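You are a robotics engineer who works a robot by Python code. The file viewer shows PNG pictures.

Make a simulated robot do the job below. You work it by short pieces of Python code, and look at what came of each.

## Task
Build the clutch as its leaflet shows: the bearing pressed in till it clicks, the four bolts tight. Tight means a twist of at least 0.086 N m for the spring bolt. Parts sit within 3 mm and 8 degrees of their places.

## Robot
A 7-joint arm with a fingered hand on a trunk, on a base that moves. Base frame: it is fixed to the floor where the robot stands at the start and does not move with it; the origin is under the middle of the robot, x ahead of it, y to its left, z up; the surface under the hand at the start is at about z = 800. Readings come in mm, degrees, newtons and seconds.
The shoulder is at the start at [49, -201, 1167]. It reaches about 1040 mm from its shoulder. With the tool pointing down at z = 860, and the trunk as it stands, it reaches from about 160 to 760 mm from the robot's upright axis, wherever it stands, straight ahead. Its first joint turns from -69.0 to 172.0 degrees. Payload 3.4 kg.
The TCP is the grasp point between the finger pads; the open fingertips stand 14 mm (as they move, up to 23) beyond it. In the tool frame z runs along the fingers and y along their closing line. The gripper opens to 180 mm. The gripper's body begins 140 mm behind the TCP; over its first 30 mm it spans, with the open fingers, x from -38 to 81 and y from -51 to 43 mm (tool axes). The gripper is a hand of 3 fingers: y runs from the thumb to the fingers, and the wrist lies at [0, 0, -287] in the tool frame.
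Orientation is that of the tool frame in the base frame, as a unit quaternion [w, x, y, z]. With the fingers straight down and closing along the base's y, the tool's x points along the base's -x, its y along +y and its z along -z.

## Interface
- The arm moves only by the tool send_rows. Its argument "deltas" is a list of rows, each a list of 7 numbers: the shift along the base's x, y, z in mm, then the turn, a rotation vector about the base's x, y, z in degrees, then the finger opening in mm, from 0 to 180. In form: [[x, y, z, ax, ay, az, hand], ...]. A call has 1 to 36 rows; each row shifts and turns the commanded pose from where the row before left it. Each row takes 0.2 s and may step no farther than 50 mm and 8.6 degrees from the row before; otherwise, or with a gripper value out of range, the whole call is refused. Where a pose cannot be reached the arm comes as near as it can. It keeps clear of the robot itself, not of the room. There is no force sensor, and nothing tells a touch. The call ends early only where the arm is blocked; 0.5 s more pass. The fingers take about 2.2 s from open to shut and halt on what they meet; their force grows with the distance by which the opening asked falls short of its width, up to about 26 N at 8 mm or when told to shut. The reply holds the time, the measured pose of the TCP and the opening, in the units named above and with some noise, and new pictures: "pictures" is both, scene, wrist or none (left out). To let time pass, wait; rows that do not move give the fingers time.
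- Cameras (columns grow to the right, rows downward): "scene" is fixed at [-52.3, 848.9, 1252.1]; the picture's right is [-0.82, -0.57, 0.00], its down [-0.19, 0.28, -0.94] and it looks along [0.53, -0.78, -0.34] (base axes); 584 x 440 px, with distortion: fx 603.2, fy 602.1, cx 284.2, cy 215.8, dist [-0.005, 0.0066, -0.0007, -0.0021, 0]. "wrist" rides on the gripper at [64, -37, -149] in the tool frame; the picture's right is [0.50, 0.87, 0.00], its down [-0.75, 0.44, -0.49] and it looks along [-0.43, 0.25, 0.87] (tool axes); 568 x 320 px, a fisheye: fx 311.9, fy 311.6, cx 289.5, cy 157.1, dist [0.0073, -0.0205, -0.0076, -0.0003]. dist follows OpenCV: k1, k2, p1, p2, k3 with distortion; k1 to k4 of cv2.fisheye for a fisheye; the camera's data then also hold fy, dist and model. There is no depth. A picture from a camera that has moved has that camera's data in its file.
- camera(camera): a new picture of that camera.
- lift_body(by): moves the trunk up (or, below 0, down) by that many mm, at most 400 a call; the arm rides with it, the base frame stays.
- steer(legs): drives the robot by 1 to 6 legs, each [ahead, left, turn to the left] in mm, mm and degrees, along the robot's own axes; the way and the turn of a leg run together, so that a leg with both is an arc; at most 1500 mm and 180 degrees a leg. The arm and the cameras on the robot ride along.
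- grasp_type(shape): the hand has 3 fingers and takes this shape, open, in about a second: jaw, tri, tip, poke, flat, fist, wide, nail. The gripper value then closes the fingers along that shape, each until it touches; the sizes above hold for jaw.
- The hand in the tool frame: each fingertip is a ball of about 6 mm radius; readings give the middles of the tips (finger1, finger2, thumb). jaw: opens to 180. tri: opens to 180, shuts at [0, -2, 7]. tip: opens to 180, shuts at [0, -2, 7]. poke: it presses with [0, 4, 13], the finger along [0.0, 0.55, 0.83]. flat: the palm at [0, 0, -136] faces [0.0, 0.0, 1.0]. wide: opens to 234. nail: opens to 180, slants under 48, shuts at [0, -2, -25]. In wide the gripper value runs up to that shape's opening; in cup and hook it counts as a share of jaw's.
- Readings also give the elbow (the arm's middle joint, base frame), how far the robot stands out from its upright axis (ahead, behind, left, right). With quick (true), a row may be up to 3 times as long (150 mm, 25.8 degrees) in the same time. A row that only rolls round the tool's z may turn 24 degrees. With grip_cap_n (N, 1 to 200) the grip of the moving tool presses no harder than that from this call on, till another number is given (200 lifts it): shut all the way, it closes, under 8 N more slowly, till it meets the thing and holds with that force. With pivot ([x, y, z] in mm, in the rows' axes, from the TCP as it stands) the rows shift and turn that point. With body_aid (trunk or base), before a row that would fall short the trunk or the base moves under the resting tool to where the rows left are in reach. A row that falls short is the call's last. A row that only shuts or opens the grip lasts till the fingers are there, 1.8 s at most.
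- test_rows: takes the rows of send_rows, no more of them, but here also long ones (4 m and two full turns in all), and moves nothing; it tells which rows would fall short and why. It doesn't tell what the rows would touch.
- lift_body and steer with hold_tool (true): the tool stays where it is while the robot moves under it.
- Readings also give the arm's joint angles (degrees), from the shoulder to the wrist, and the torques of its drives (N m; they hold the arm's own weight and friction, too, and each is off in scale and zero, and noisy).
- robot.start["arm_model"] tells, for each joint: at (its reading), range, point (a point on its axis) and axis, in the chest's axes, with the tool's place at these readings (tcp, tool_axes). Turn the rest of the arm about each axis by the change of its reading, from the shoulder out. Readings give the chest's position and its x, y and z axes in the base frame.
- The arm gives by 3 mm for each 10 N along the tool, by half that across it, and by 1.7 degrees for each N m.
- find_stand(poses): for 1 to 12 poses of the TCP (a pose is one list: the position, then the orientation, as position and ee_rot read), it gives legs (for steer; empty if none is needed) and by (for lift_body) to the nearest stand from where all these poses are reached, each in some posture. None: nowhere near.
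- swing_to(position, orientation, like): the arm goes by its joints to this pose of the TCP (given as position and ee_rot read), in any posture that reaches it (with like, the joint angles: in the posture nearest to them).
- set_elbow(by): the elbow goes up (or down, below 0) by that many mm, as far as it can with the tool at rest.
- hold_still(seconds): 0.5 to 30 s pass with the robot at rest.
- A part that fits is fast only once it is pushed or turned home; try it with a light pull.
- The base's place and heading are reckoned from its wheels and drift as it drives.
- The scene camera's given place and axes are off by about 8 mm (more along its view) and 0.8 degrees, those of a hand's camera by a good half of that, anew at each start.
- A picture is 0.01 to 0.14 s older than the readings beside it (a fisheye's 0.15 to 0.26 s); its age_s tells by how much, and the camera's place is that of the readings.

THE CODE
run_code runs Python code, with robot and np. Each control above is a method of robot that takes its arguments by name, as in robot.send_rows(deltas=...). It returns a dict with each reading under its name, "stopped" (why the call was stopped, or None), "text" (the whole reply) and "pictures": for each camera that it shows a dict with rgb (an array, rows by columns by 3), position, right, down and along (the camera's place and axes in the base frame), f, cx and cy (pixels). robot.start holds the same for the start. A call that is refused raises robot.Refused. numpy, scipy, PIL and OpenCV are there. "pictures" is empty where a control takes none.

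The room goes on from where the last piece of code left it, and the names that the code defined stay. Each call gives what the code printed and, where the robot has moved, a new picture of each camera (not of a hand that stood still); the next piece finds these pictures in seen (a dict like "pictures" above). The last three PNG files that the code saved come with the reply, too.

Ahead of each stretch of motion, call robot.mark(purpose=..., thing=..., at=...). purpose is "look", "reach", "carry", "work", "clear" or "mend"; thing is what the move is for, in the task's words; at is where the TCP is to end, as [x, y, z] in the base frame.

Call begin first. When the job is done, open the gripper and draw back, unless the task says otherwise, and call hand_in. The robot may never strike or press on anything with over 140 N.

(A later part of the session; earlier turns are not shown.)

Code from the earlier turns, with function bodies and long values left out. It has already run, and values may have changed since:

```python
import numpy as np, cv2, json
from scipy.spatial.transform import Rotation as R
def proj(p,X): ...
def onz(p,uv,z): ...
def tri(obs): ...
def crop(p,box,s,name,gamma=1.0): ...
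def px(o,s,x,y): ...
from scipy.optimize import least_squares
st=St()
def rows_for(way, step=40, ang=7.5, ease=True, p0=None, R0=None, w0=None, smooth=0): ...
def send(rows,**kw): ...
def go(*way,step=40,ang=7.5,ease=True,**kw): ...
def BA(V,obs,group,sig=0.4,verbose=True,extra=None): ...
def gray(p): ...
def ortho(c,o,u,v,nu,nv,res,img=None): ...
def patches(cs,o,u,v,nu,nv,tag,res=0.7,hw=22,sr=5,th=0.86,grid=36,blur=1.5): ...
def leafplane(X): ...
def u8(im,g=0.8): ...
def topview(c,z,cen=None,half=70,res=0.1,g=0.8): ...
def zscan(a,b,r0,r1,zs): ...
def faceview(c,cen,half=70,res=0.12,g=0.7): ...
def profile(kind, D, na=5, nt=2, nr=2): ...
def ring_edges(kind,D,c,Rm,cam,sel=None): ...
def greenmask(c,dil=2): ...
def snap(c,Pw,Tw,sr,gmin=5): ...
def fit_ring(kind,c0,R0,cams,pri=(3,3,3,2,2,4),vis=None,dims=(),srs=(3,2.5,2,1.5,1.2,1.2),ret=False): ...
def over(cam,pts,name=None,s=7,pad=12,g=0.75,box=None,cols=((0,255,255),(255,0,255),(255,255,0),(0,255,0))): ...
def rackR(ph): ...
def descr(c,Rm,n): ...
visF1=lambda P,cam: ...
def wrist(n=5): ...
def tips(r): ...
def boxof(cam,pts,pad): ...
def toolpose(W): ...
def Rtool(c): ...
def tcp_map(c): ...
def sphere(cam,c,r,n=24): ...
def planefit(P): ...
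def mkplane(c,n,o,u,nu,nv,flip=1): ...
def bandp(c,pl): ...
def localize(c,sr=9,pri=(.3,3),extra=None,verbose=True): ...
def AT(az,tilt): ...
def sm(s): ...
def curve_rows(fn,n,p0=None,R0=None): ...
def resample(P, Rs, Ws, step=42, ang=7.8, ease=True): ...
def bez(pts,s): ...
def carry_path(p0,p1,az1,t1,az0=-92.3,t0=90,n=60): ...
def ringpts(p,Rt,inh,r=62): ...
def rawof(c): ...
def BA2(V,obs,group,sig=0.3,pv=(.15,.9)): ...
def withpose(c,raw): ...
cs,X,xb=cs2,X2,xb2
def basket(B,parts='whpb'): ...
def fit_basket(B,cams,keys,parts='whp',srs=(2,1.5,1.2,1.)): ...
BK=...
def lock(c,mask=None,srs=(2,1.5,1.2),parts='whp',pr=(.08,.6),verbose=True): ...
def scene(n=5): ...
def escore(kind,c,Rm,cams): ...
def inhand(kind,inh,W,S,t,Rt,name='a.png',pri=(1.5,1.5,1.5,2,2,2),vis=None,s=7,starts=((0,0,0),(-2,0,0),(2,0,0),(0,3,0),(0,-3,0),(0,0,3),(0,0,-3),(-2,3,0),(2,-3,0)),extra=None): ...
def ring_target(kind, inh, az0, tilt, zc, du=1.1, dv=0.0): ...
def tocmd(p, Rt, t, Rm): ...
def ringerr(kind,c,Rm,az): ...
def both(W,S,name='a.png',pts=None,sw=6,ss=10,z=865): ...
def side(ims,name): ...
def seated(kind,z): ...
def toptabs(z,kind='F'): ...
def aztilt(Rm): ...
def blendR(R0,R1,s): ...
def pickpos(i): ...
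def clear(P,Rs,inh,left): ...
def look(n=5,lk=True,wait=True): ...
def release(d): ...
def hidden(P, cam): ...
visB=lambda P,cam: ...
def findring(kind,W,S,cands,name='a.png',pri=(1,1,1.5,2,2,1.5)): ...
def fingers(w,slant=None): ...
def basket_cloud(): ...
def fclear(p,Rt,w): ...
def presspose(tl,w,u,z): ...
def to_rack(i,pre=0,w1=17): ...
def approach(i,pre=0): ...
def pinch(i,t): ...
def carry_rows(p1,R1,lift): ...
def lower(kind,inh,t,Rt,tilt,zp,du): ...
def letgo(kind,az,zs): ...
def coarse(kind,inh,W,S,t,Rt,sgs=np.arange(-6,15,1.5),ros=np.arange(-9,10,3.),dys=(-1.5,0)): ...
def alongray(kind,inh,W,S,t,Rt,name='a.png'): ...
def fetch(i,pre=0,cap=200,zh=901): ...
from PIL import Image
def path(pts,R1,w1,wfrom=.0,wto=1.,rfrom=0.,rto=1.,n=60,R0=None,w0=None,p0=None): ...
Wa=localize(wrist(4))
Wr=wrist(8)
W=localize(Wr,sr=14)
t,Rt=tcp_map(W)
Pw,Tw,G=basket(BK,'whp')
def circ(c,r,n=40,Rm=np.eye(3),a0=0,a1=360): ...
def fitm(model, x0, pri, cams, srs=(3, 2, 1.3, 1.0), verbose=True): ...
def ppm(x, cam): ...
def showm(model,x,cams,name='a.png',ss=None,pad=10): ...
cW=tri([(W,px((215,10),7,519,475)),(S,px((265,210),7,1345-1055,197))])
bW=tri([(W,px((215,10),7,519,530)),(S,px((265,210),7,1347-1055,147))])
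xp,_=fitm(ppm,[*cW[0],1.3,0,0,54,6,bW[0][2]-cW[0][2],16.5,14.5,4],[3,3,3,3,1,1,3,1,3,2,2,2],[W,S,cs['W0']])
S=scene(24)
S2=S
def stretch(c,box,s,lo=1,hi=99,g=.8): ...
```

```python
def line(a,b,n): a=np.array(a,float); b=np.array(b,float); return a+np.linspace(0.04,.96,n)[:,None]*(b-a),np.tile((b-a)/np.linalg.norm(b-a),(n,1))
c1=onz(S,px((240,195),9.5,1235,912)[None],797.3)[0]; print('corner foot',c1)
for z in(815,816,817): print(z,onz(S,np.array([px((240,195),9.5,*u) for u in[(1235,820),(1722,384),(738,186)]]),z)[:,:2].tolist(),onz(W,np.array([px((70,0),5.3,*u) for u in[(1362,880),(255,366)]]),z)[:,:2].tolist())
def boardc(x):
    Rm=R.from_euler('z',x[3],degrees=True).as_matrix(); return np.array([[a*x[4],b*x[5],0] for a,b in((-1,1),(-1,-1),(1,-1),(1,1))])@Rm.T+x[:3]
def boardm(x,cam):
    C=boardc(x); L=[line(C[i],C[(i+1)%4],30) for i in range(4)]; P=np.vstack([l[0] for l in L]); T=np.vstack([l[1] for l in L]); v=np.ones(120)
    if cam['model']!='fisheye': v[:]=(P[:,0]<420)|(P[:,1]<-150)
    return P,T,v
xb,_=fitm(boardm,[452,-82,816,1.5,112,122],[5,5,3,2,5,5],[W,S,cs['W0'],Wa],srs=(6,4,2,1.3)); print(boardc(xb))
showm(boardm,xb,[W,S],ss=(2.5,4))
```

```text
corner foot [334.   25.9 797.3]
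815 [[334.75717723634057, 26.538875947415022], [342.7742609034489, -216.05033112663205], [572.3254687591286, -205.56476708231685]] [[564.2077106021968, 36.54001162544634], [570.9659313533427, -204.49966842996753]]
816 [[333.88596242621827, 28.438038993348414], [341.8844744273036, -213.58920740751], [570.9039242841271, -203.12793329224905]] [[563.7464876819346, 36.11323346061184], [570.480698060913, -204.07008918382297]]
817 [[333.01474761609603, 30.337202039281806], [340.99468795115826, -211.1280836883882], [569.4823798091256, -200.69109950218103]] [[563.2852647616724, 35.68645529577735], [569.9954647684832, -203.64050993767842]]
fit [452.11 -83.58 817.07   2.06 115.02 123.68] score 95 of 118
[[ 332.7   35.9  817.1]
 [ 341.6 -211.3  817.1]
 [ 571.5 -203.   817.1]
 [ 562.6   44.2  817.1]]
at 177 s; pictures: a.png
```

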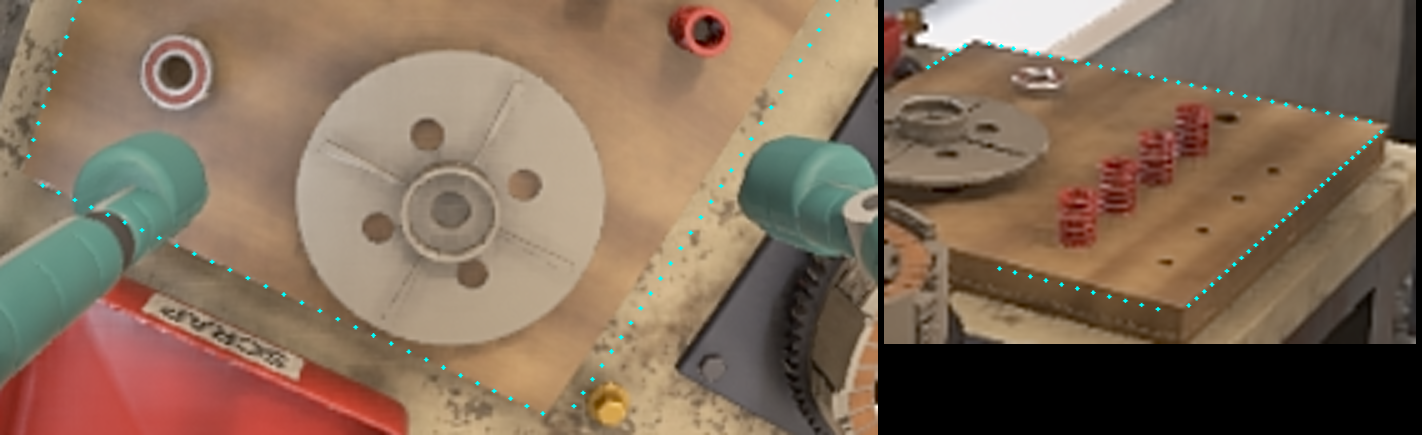

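```python
xp[8]=12; 
pc,Rc=tocmd(np.array([xp[0],xp[1],836.2]),AT(-90,90),t,Rt)
r=go((pc+[0,0,25],Rc,128),(pc,Rc,124),step=30)
W,S,t,Rt=look(lk=False); print(st.last['fingertips'])
x2,_=fitm(ppm,xp,[2,2,2,2,1,1,.3,.3,1,.5,.5,1],[W,S]); print('centre in tool',(x2[:3]-t)@Rt)
showm(ppm,x2,[W,S],ss=(4,9),pad=25)
```

```text
t 178.8 pos [502.6, -48.5, 839.0] dp [-0.3 -1.5  1.5] dR [ 0.3  0.4 -0.5] w 125.9 q [ 95.  40. -95. 106.  88. -85. -24.]  
t 179.3 pos [502.4, -50.6, 838.7] dp [-0.5 -3.6  1.2] dR [ 0.3  0.4 -0.5] w 125.9 q [ 95.  41. -95. 106.  88. -85. -24.]  
loc 16 [-0.  -0.  -0.  -2.9 -0.4  0.9] med 0.15
tcp map [501.  -49.  835.4] minus cmd [-1.9 -2.  -2.1] rot [ 0.2  0.5 -0.7]
[[59.4, 34.2, 7.0], [-59.8, 34.2, 7.9], [-0.1, -69.5, 8.3]]
fit [501.35 -45.87 831.32   1.77  -0.16   0.04  54.65   5.84  10.31  16.54  14.74   1.55] score 242 of 333
centre in tool [-0.4  3.1  4.1]
at 179 s; pictures: scene, wrist, a.png
```

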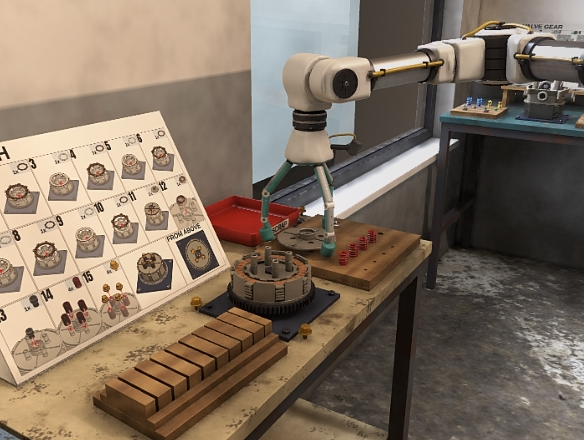

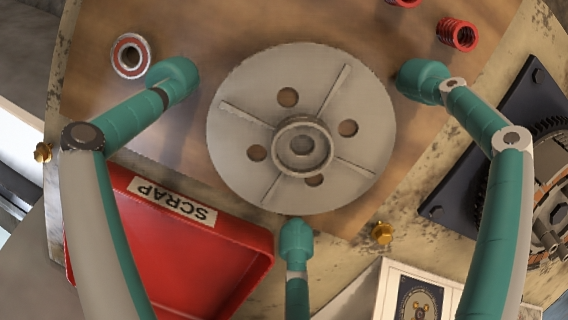

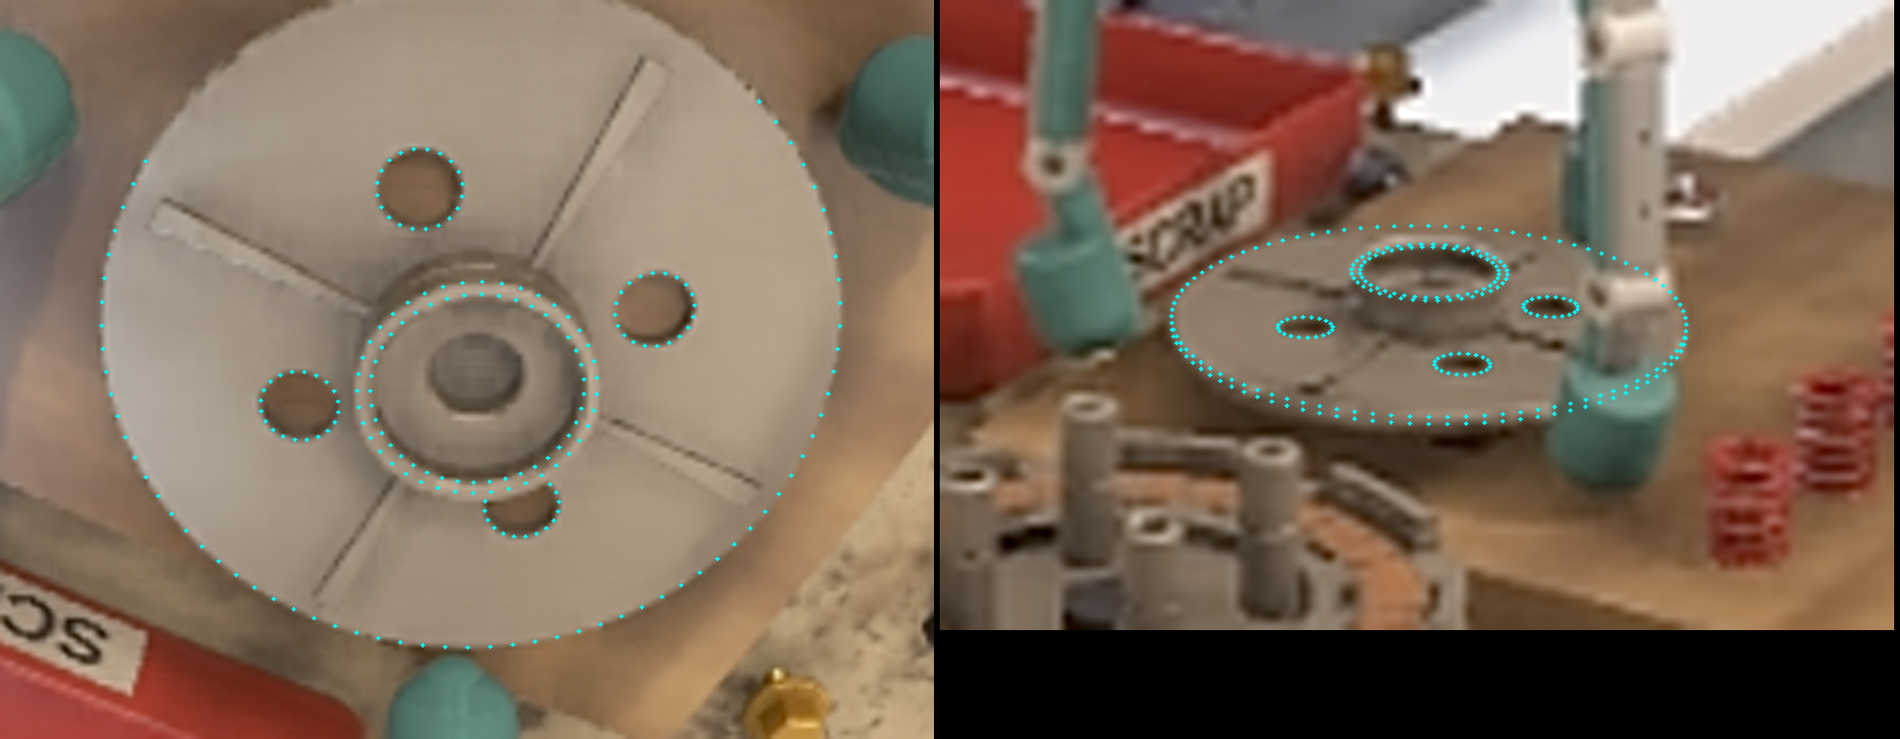

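```python
cs['A3']=W
W,S,t,Rt=look(lk=False,wait=False); print(robot.camera(camera='scene').get('robot x, y, heading'))
pc,Rc=tocmd(np.array([x2[0],x2[1],836.6]),AT(-90,90),t,Rt); print(pc-st.p)
rows,_,_,_=rows_for([(pc,Rc,119)],ease=False); rows+=[[0,0,0,0,0,0,119],[0,0,0,0,0,0,98],[0,0,0,0,0,0,98],[0,0,0,0,0,0,98]]
r=send(rows,grip_cap_n=14); print(r['fingertips'])
W,S,t,Rt=look(lk=False,wait=False)
x2,_=fitm(ppm,x2,[2,2,2,2,1,1,.3,.3,1,.5,.5,1],[W,S]); print('centre in tool',(x2[:3]-t)@Rt)
showm(ppm,x2,[W,S],ss=(4,9),pad=25)
```

```text
loc 16 [-0.  -0.  -0.  -3.  -0.4  1. ] med 0.14
tcp map [501.  -49.  835.4] minus cmd [-1.9 -2.  -2.1] rot [ 0.2  0.5 -0.7]
None
[0.4 3.1 1.2]
t 181.1 pos [503.0, -45.9, 840.4] dp [-0.3 -2.   1.7] dR [ 0.4  0.2 -0.3] w 102.2 q [ 95.  40. -95. 106.  88. -85. -24.]  
[[50.5, 31.4, 6.6], [-49.8, 29.7, 7.0], [0.6, -56.9, 5.9]]
loc 13 [ 0.  -0.   0.1 -2.8 -2.4 -1.1] med 0.12
tcp map [502.  -45.5 836.3] minus cmd [-1.3 -1.5 -2.4] rot [ 0.3  0.3 -0.4]
fit [501.81 -44.09 831.75   2.41  -0.22  -0.12  54.46   5.72   9.11  15.67  15.66   1.44] score 189 of 298
centre in tool [0.2 1.4 4.5]
at 181 s; pictures: scene, wrist, a.png
```

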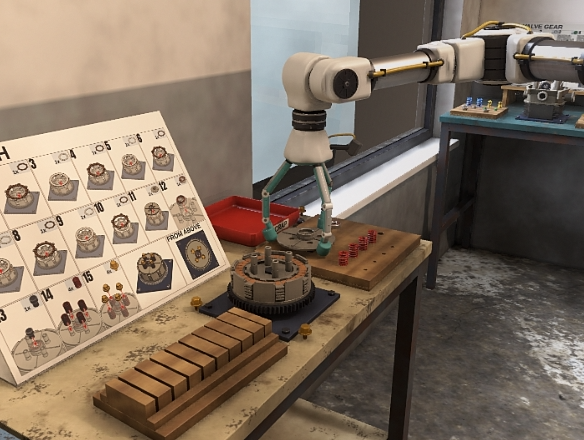

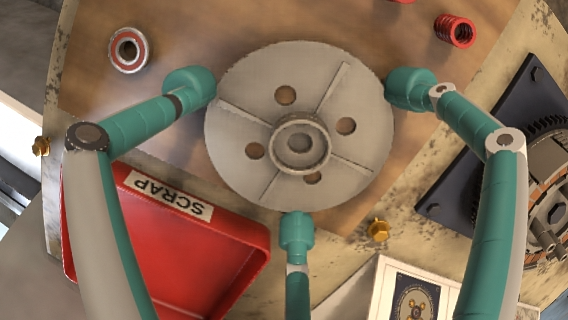

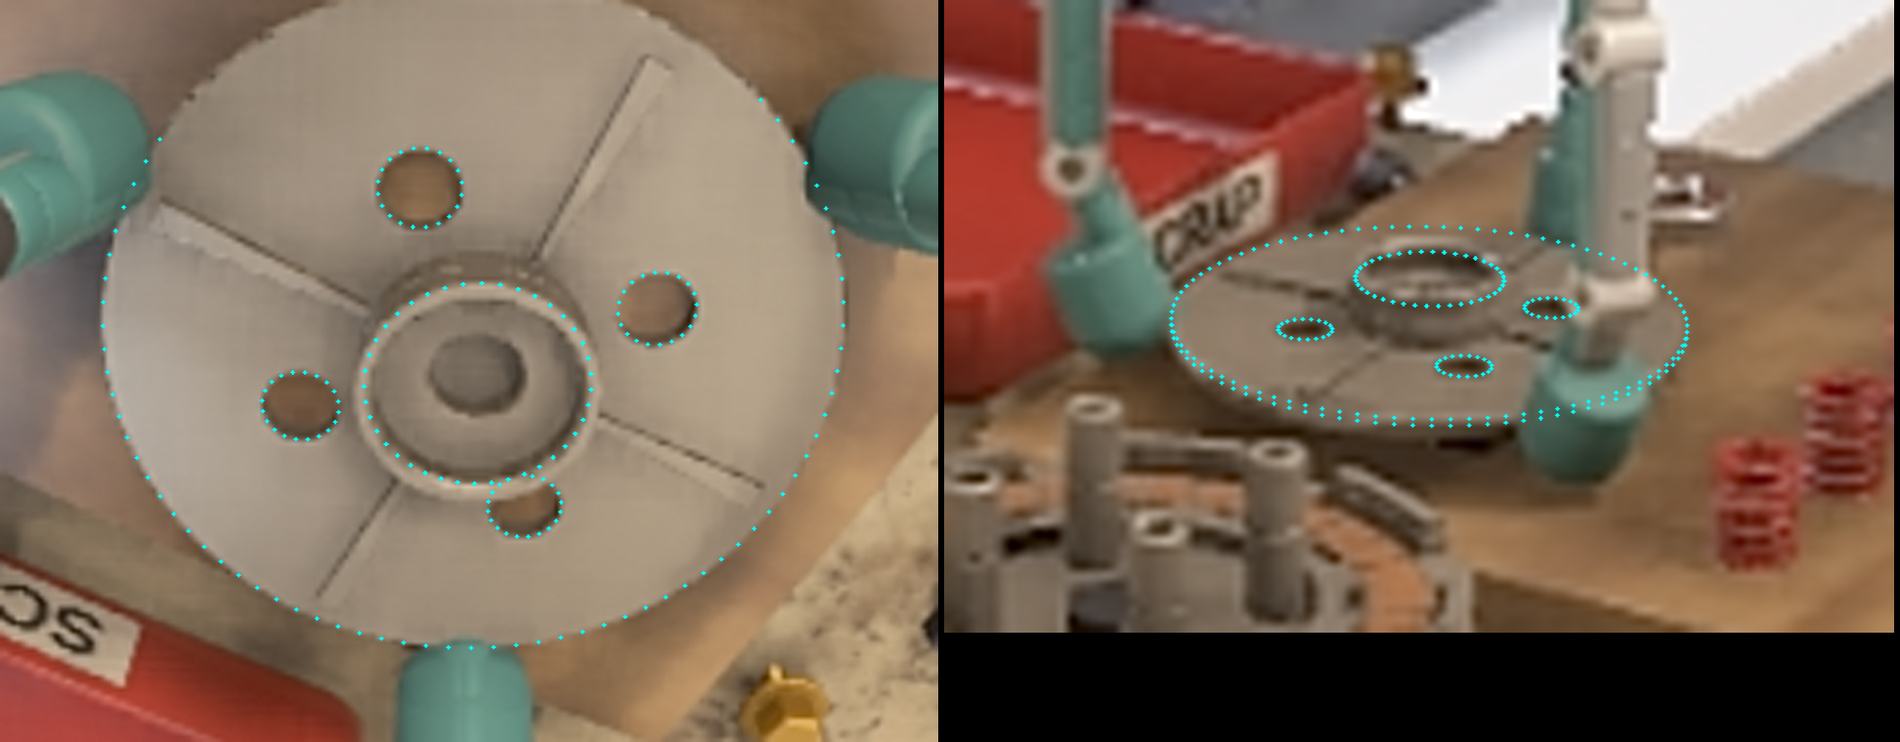

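```python
xq=np.r_[xp[:6],54.55,5.8,12,16.2,14.2,3.]
xq,_=fitm(ppm,xq,[1,1,1,1,.5,.5,.5,.3,.7,.5,.5,.1],[cs['A2'],cs['A3'],S2],srs=(1.5,1.2,1.))
PD=xq[6:].copy()
def pp6(x,cam): return ppm(np.r_[x,PD],cam)
xh,_=fitm(pp6,x2[:6],[2,2,2,2,1,1],[W,S],srs=(1.5,1.2,1.))
def R6(x): return R.from_rotvec(np.radians([x[4],x[5],0])).as_matrix()@R.from_euler('z',x[3],degrees=True).as_matrix()
inp=((xh[:3]-t)@Rt,Rt.T@R6(xh)); print(inp[0])
def pp_target(inp,z,dx=0,dy=0,dyaw=0):
    Rt_=R.from_euler('z',BK['yaw']+dyaw,degrees=True).as_matrix()@inp[1].T; return np.array([BK['x']+dx,BK['y']+dy,z])-Rt_@inp[0],Rt_
pc,Rc=tocmd(*pp_target(inp,897),t,Rt)
robot.mark(purpose='carry',thing='pressure plate',at=list(map(float,pc-[0,0,24])))
p0=st.p+[0,0,8]
P,Rs,Ws=path([p0+[0,0,95],[pc[0]+25,pc[1]-90,945],pc+[0,0,35],pc],Rc,st.w,p0=p0)
P=np.array(P); dd=np.hypot(P[:,0]-BK['x'],P[:,1]-BK['y']); print('lowest over basket',P[dd<125,2].min(),P[dd<125][0])
rows=[[0,0,3,0,0,0,st.w],[0,0,5,0,0,0,st.w]]+resample(P,Rs,Ws,step=30); print(len(rows),robot.test_rows(deltas=rows)['text'][:40])
r=send(rows); print(r['fingertips'])
W,S,t,Rt=look(lk=False)
x0=np.r_[t+Rt@inp[0],BK['yaw'],0,0]
xh,_=fitm(pp6,x0,[2,2,2,2,1.5,1.5],[W,S],srs=(3,2,1.2,1.)); print('centre in tool',(xh[:3]-t)@Rt)
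Pw,Tw,G=basket(BK,'wp')
side([over(c,[pp6(xh,c)[0][pp6(xh,c)[2]>0],Pw],s=s_,pad=14) for c,s_ in((W,4),(S,9))],'a.png')
```

```text
fit [501.18 -45.83 831.4    1.72  -0.29  -0.12  54.56   5.83  10.52  16.81  14.73   1.85] score 360 of 526
fit [502.19 -43.92 831.4    2.44  -0.27   0.26] score 194 of 302
[-0.2  1.5  4.9]
lowest over basket 904.2517703591528 [475.2  42.8 931.7]
13 every row is in reach
fingertips at the 
t 184.2 pos [441.2, 155.7, 906.2] dp [ 0.5 -1.7  1.9] dR [ 0.2  0.2 -0.4] w 102.3 q [101.  19. -91. 107.  94. -89.  -2.]  
[[51.6, 30.8, 6.4], [-49.8, 29.7, 7.0], [0.6, -56.9, 5.9]]
t 184.7 pos [441.2, 155.4, 906.2] dp [ 0.5 -2.   1.9] dR [ 0.3  0.2 -0.4] w 102.3 q [101.  19. -91. 107.  94. -89.  -2.]  
loc 50 [ 0.  -0.1  0.1 -1.2 -0.7 -0.8] med 0.07
tcp map [440.3 156.3 902.2] minus cmd [-0.4 -1.  -2.1] rot [ 0.2  0.1 -0.2]
fit [440.37 158.08 897.35   2.62  -0.39  -0.21] score 179 of 300
centre in tool [0.  1.7 4.8]
at 185 s; pictures: scene, wrist, a.png
```

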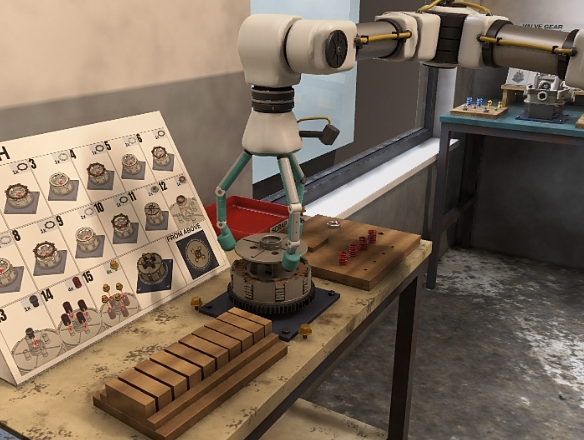

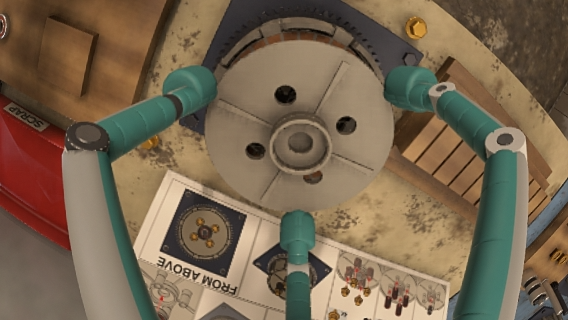

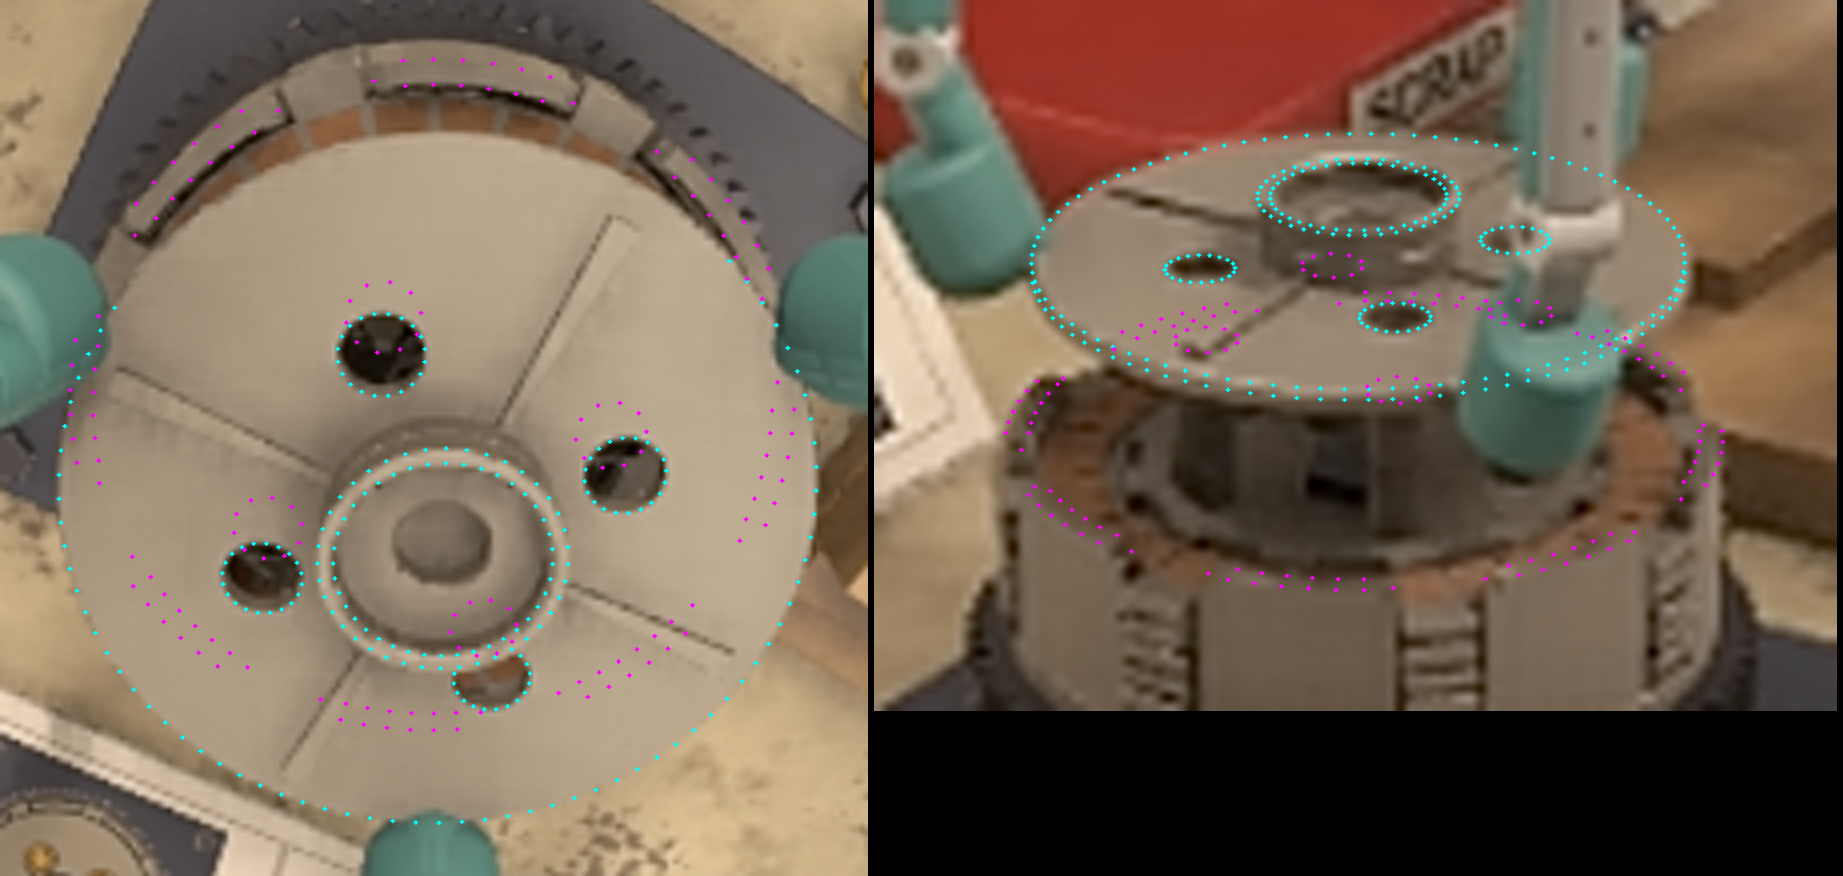

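```python
def postm(x,cam):
    # cx,cy,z,yaw,Rp,ro,ri
    P=[];T=[];V=[]; e=cam['position']-x[:3]; eh=e[:2]/np.linalg.norm(e[:2])
    for k in range(4):
        a=np.radians(x[3]+45+90*k); c=x[:3]+[x[4]*np.cos(a),x[4]*np.sin(a),0]
        for r_ in x[5:7]:
            p,t_=circ(c,r_,20); P.append(p);T.append(t_);V.append(np.ones(20))
    return np.vstack(P),np.vstack(T),np.concatenate(V)
x0=[BK['x'],BK['y'],884.3,1.85,27,5.3,3.1]
for nm in(['A1'],['W2'],['A1','W2']):
    print(nm); xpo,_=fitm(postm,x0,[1,1,1,1,.5,.5,.5],[cs[k] for k in nm]+[S2],srs=(1.5,1.2,1.))
showm(postm,xpo,[cs['A1'],S2],ss=(11,14))
print(BK)
```

```text
['A1']
fit [439.98 157.77 884.7    2.07  26.87   5.38   3.05] score 165 of 254
['W2']
fit [439.68 157.64 884.17   2.08  26.92   5.25   3.05] score 167 of 260
['A1', 'W2']
fit [439.53 157.62 885.19   2.06  26.83   5.24   3.04] score 265 of 395
{'x': np.float64(439.66365247745415), 'y': np.float64(157.38087552555587), 'yaw': np.float64(1.846158491645936), 'zw': np.float64(864.6449357972326), 'zh': np.float64(859.6142163119453), 'zp': np.float64(884.2048944135914), 'rwi': np.float64(56.768735391524935), 'rwo': np.float64(60.648868521651266), 'sw': np.float64(15.049940565914417), 'rhi': np.float64(33.83714868794648), 'rh': np.float64(38.395707341782156), 'rs': np.float64(41.40887137027004), 'spw': np.float64(9.231598498471012), 'rp': np.float64(5.334647346278858), 'zb': 803.3, 'hb': 81.0}
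at 185 s; pictures: a.png
```

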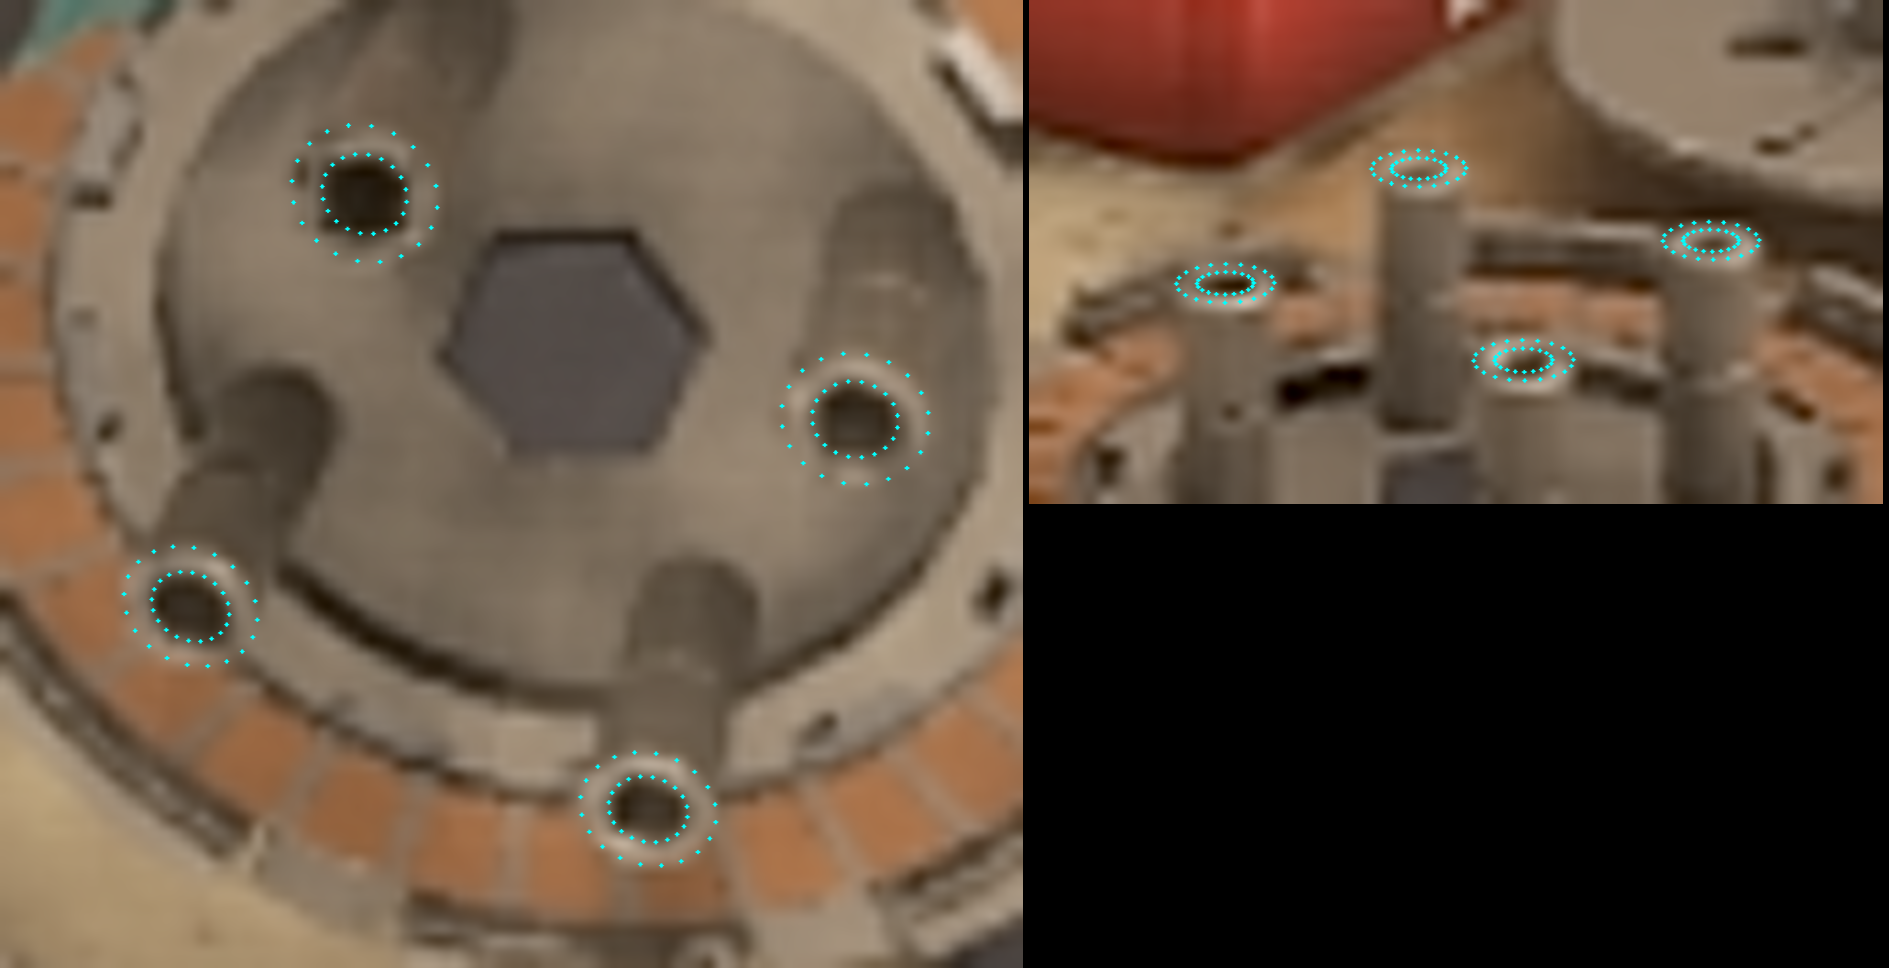

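```python
PO=np.array([439.8,157.7,884.5,2.07,26.95,5.25,3.05]); CC=PO[:2].copy()
inp=((xh[:3]-t)@Rt,Rt.T@R6(xh))
def pp_target(inp,z,dx=0,dy=0,dyaw=0):
    Rt_=R.from_euler('z',PO[3]+dyaw,degrees=True).as_matrix()@inp[1].T; return np.array([PO[0]+dx,PO[1]+dy,z])-Rt_@inp[0],Rt_
pc,Rc=tocmd(*pp_target(inp,889.3),t,Rt); print(pc-st.p)
r=go((pc,Rc,st.w),step=4,ease=False)
def ppcheck():
    global W,S,t,Rt,xh
    W,S,t,Rt=look(lk=False)
    Rm=Rt@inp[1]; x0=np.r_[t+Rt@inp[0],np.degrees(np.arctan2(Rm[1,0],Rm[0,0])),np.degrees([-Rm[1,2],Rm[0,2]])]
    xh,_=fitm(pp6,x0,[1,1,1,1,1,1],[W,S],srs=(2,1.2,1.)); print('centre in tool',(xh[:3]-t)@Rt,'err',np.round(xh[:2]-PO[:2],2),round(xh[3]-PO[3],2),'rigid',np.round(x0,2).tolist())
    side([over(c,[pp6(xh,c)[0][pp6(xh,c)[2]>0],postm(PO,c)[0]],s=s_,box=b) for c,s_,b in((W,9,(238,78,365,195)),(S,8,(222,228,318,300)))],'a.png')
    crop(W,(238,78,365,195),12,'b.png',.6)
ppcheck()
```

```text
[-0.6 -0.4 -8.1]
t 185.6 pos [439.5, 154.3, 898.4] dp [-0.6 -2.7  2.2] dR [ 0.4  0.3 -0.5] w 102.3 q [100.  19. -91. 107.  94. -88.  -1.]  
t 186.1 pos [439.4, 154.4, 898.4] dp [-0.7 -2.6  2.2] dR [ 0.4  0.3 -0.5] w 102.2 q [100.  19. -91. 107.  94. -88.  -1.]  
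loc 50 [-0.  -0.1  0.1 -1.9 -1.3 -0.1] med 0.07
tcp map [439.9 156.5 894.9] minus cmd [-0.2 -0.5 -1.3] rot [ 0.3  0.4 -0.3]
fit [439.98 158.3  890.03   1.71   0.09   0.34] score 163 of 288
centre in tool [-0.1  1.8  4.8] err [0.2 0.6] -0.36 rigid [439.91, 158.27, 890.04, 1.92, 0.07, 0.23]
at 186 s; pictures: scene, wrist, a.png, b.png
```

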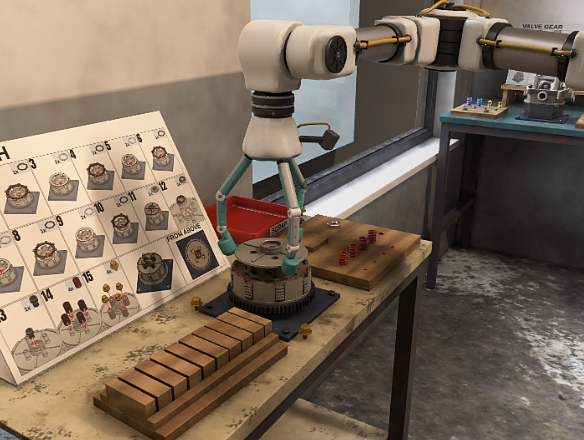

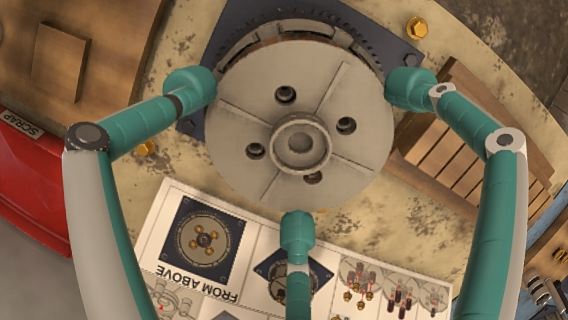

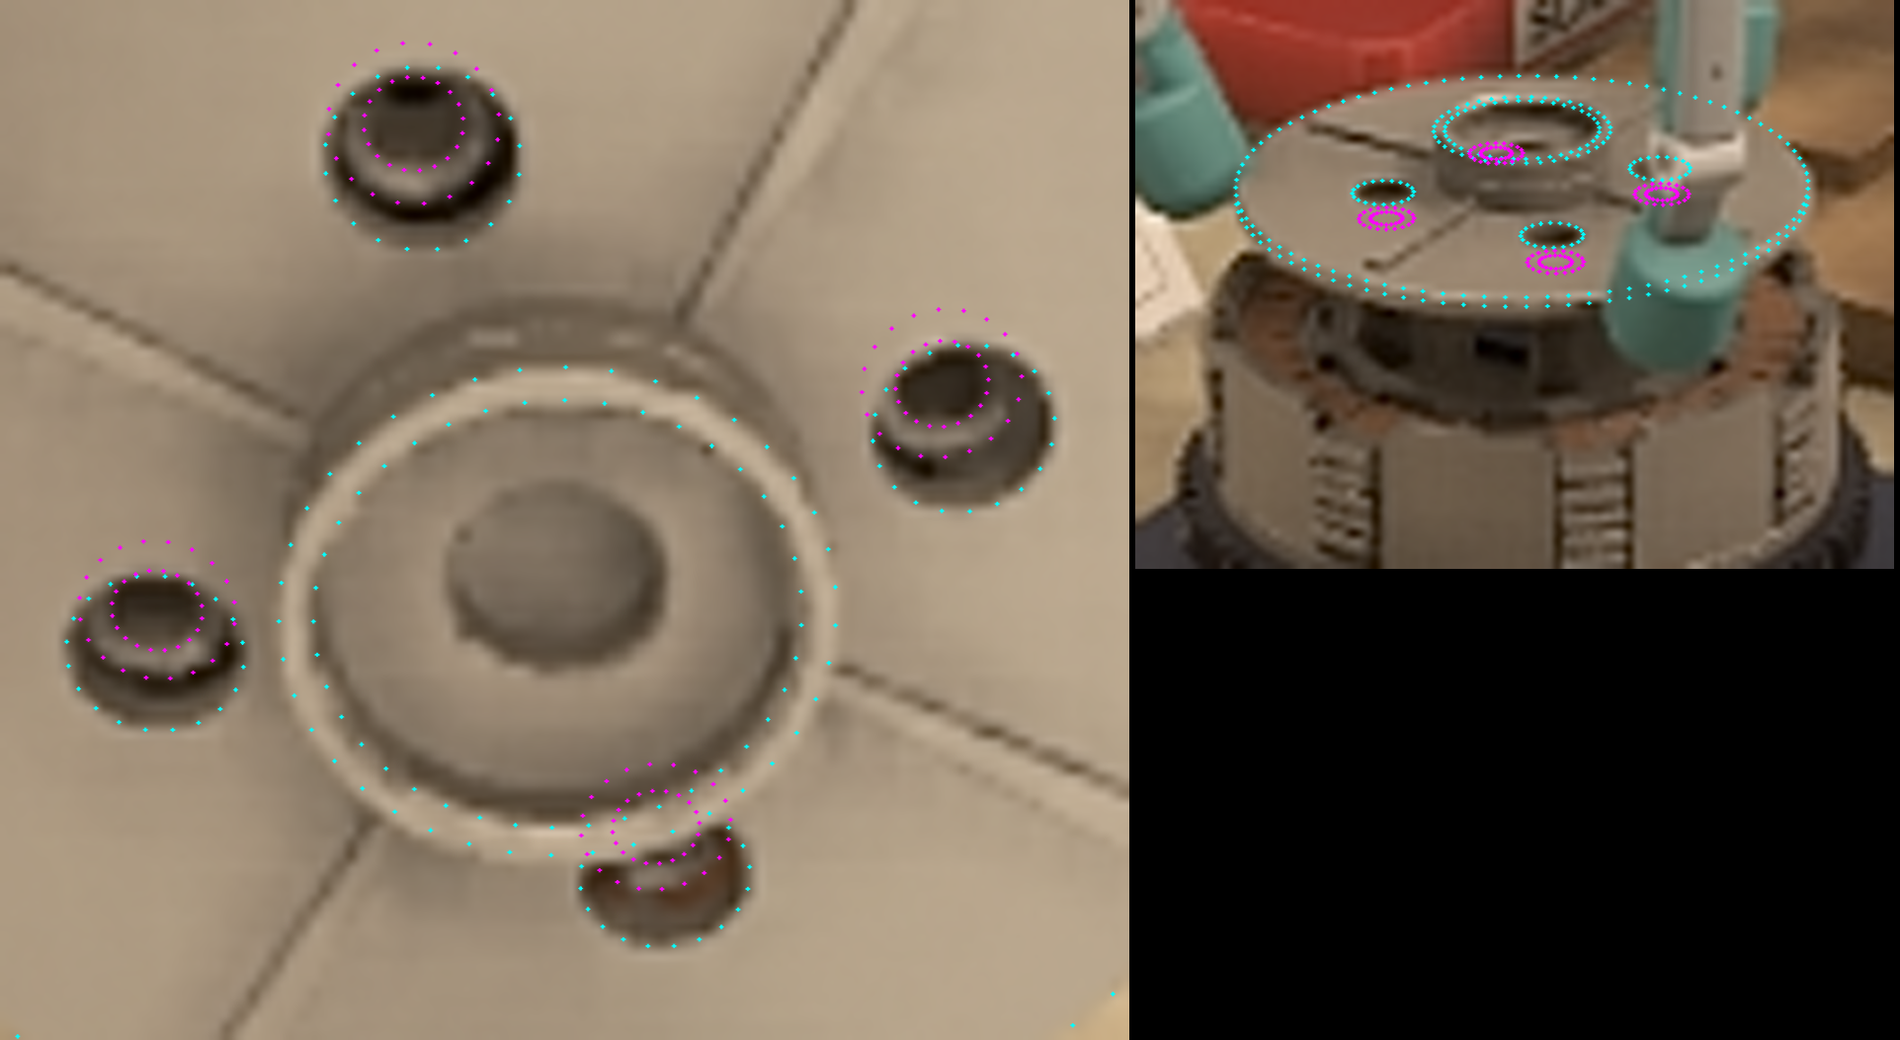

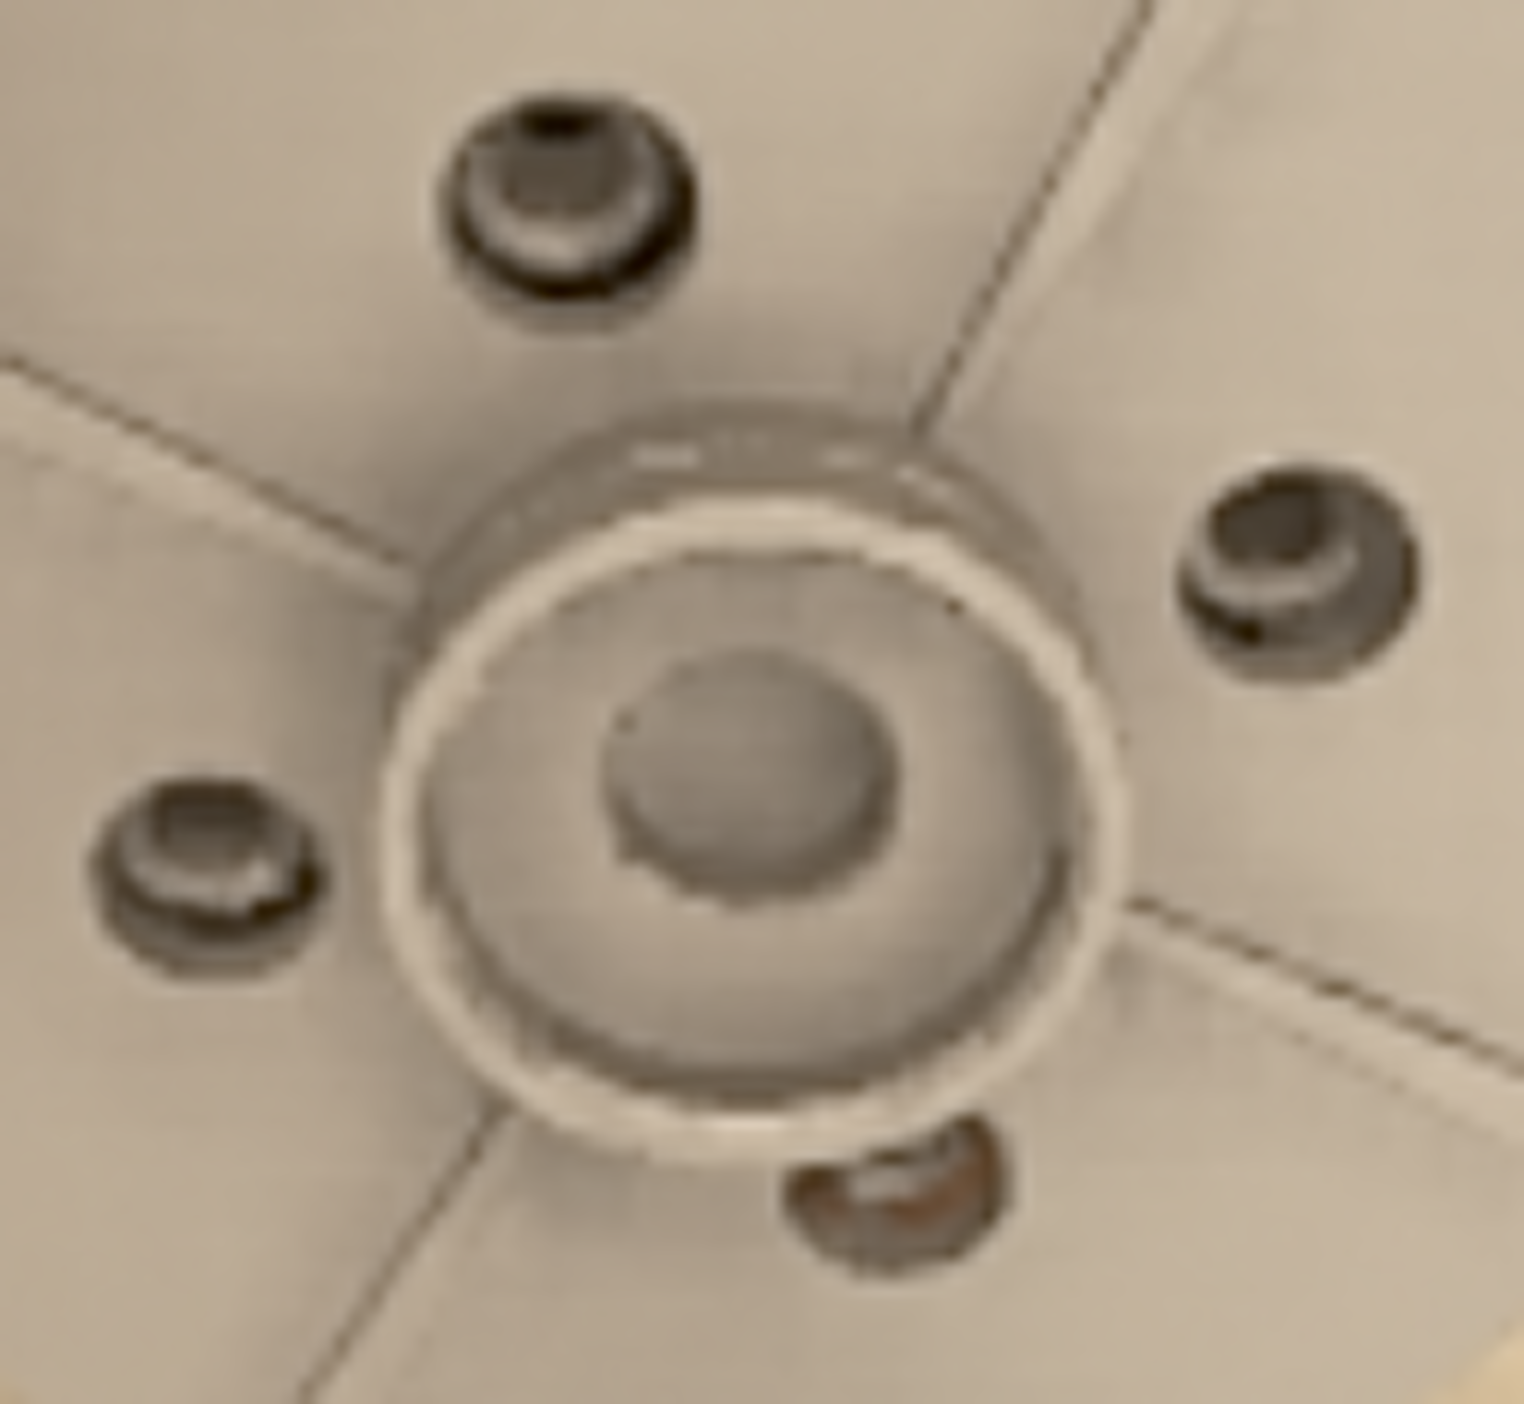

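```python
r=send([[-.1,-.5,-1,0,-.2,.2,st.w],[0,0,-2.5,0,0,0,st.w],[0,0,-3,0,0,0,st.w]]); print(r['fingertips'])
ppcheck()
```

```text
t 187.2 pos [439.7, 155.1, 892.1] dp [-0.3 -1.4  2.4] dR [ 0.4  0.6 -0.6] w 102.2 q [100.  19. -92. 108.  93. -88.  -1.]  
[[51.3, 30.7, 7.5], [-49.8, 29.7, 7.0], [0.6, -56.9, 5.9]]
t 187.7 pos [439.7, 155.0, 892.0] dp [-0.3 -1.5  2.3] dR [ 0.3  0.6 -0.6] w 102.2 q [100.  19. -92. 108.  93. -88.  -1.]  
loc 47 [-0.  -0.   0.1 -1.4 -1.  -0.5] med 0.08
tcp map [439.1 155.8 888.3] minus cmd [-0.9 -0.7 -1.4] rot [ 0.3  0.5 -0.5]
fit [439.31 157.71 883.05   1.69  -0.36   0.12] score 164 of 282
centre in tool [-0.1  1.9  5.3] err [-0.5  0. ] -0.38 rigid [439.15, 157.58, 883.47, 1.93, 0.08, 0.21]
at 188 s; pictures: scene, wrist, a.png, b.png
```

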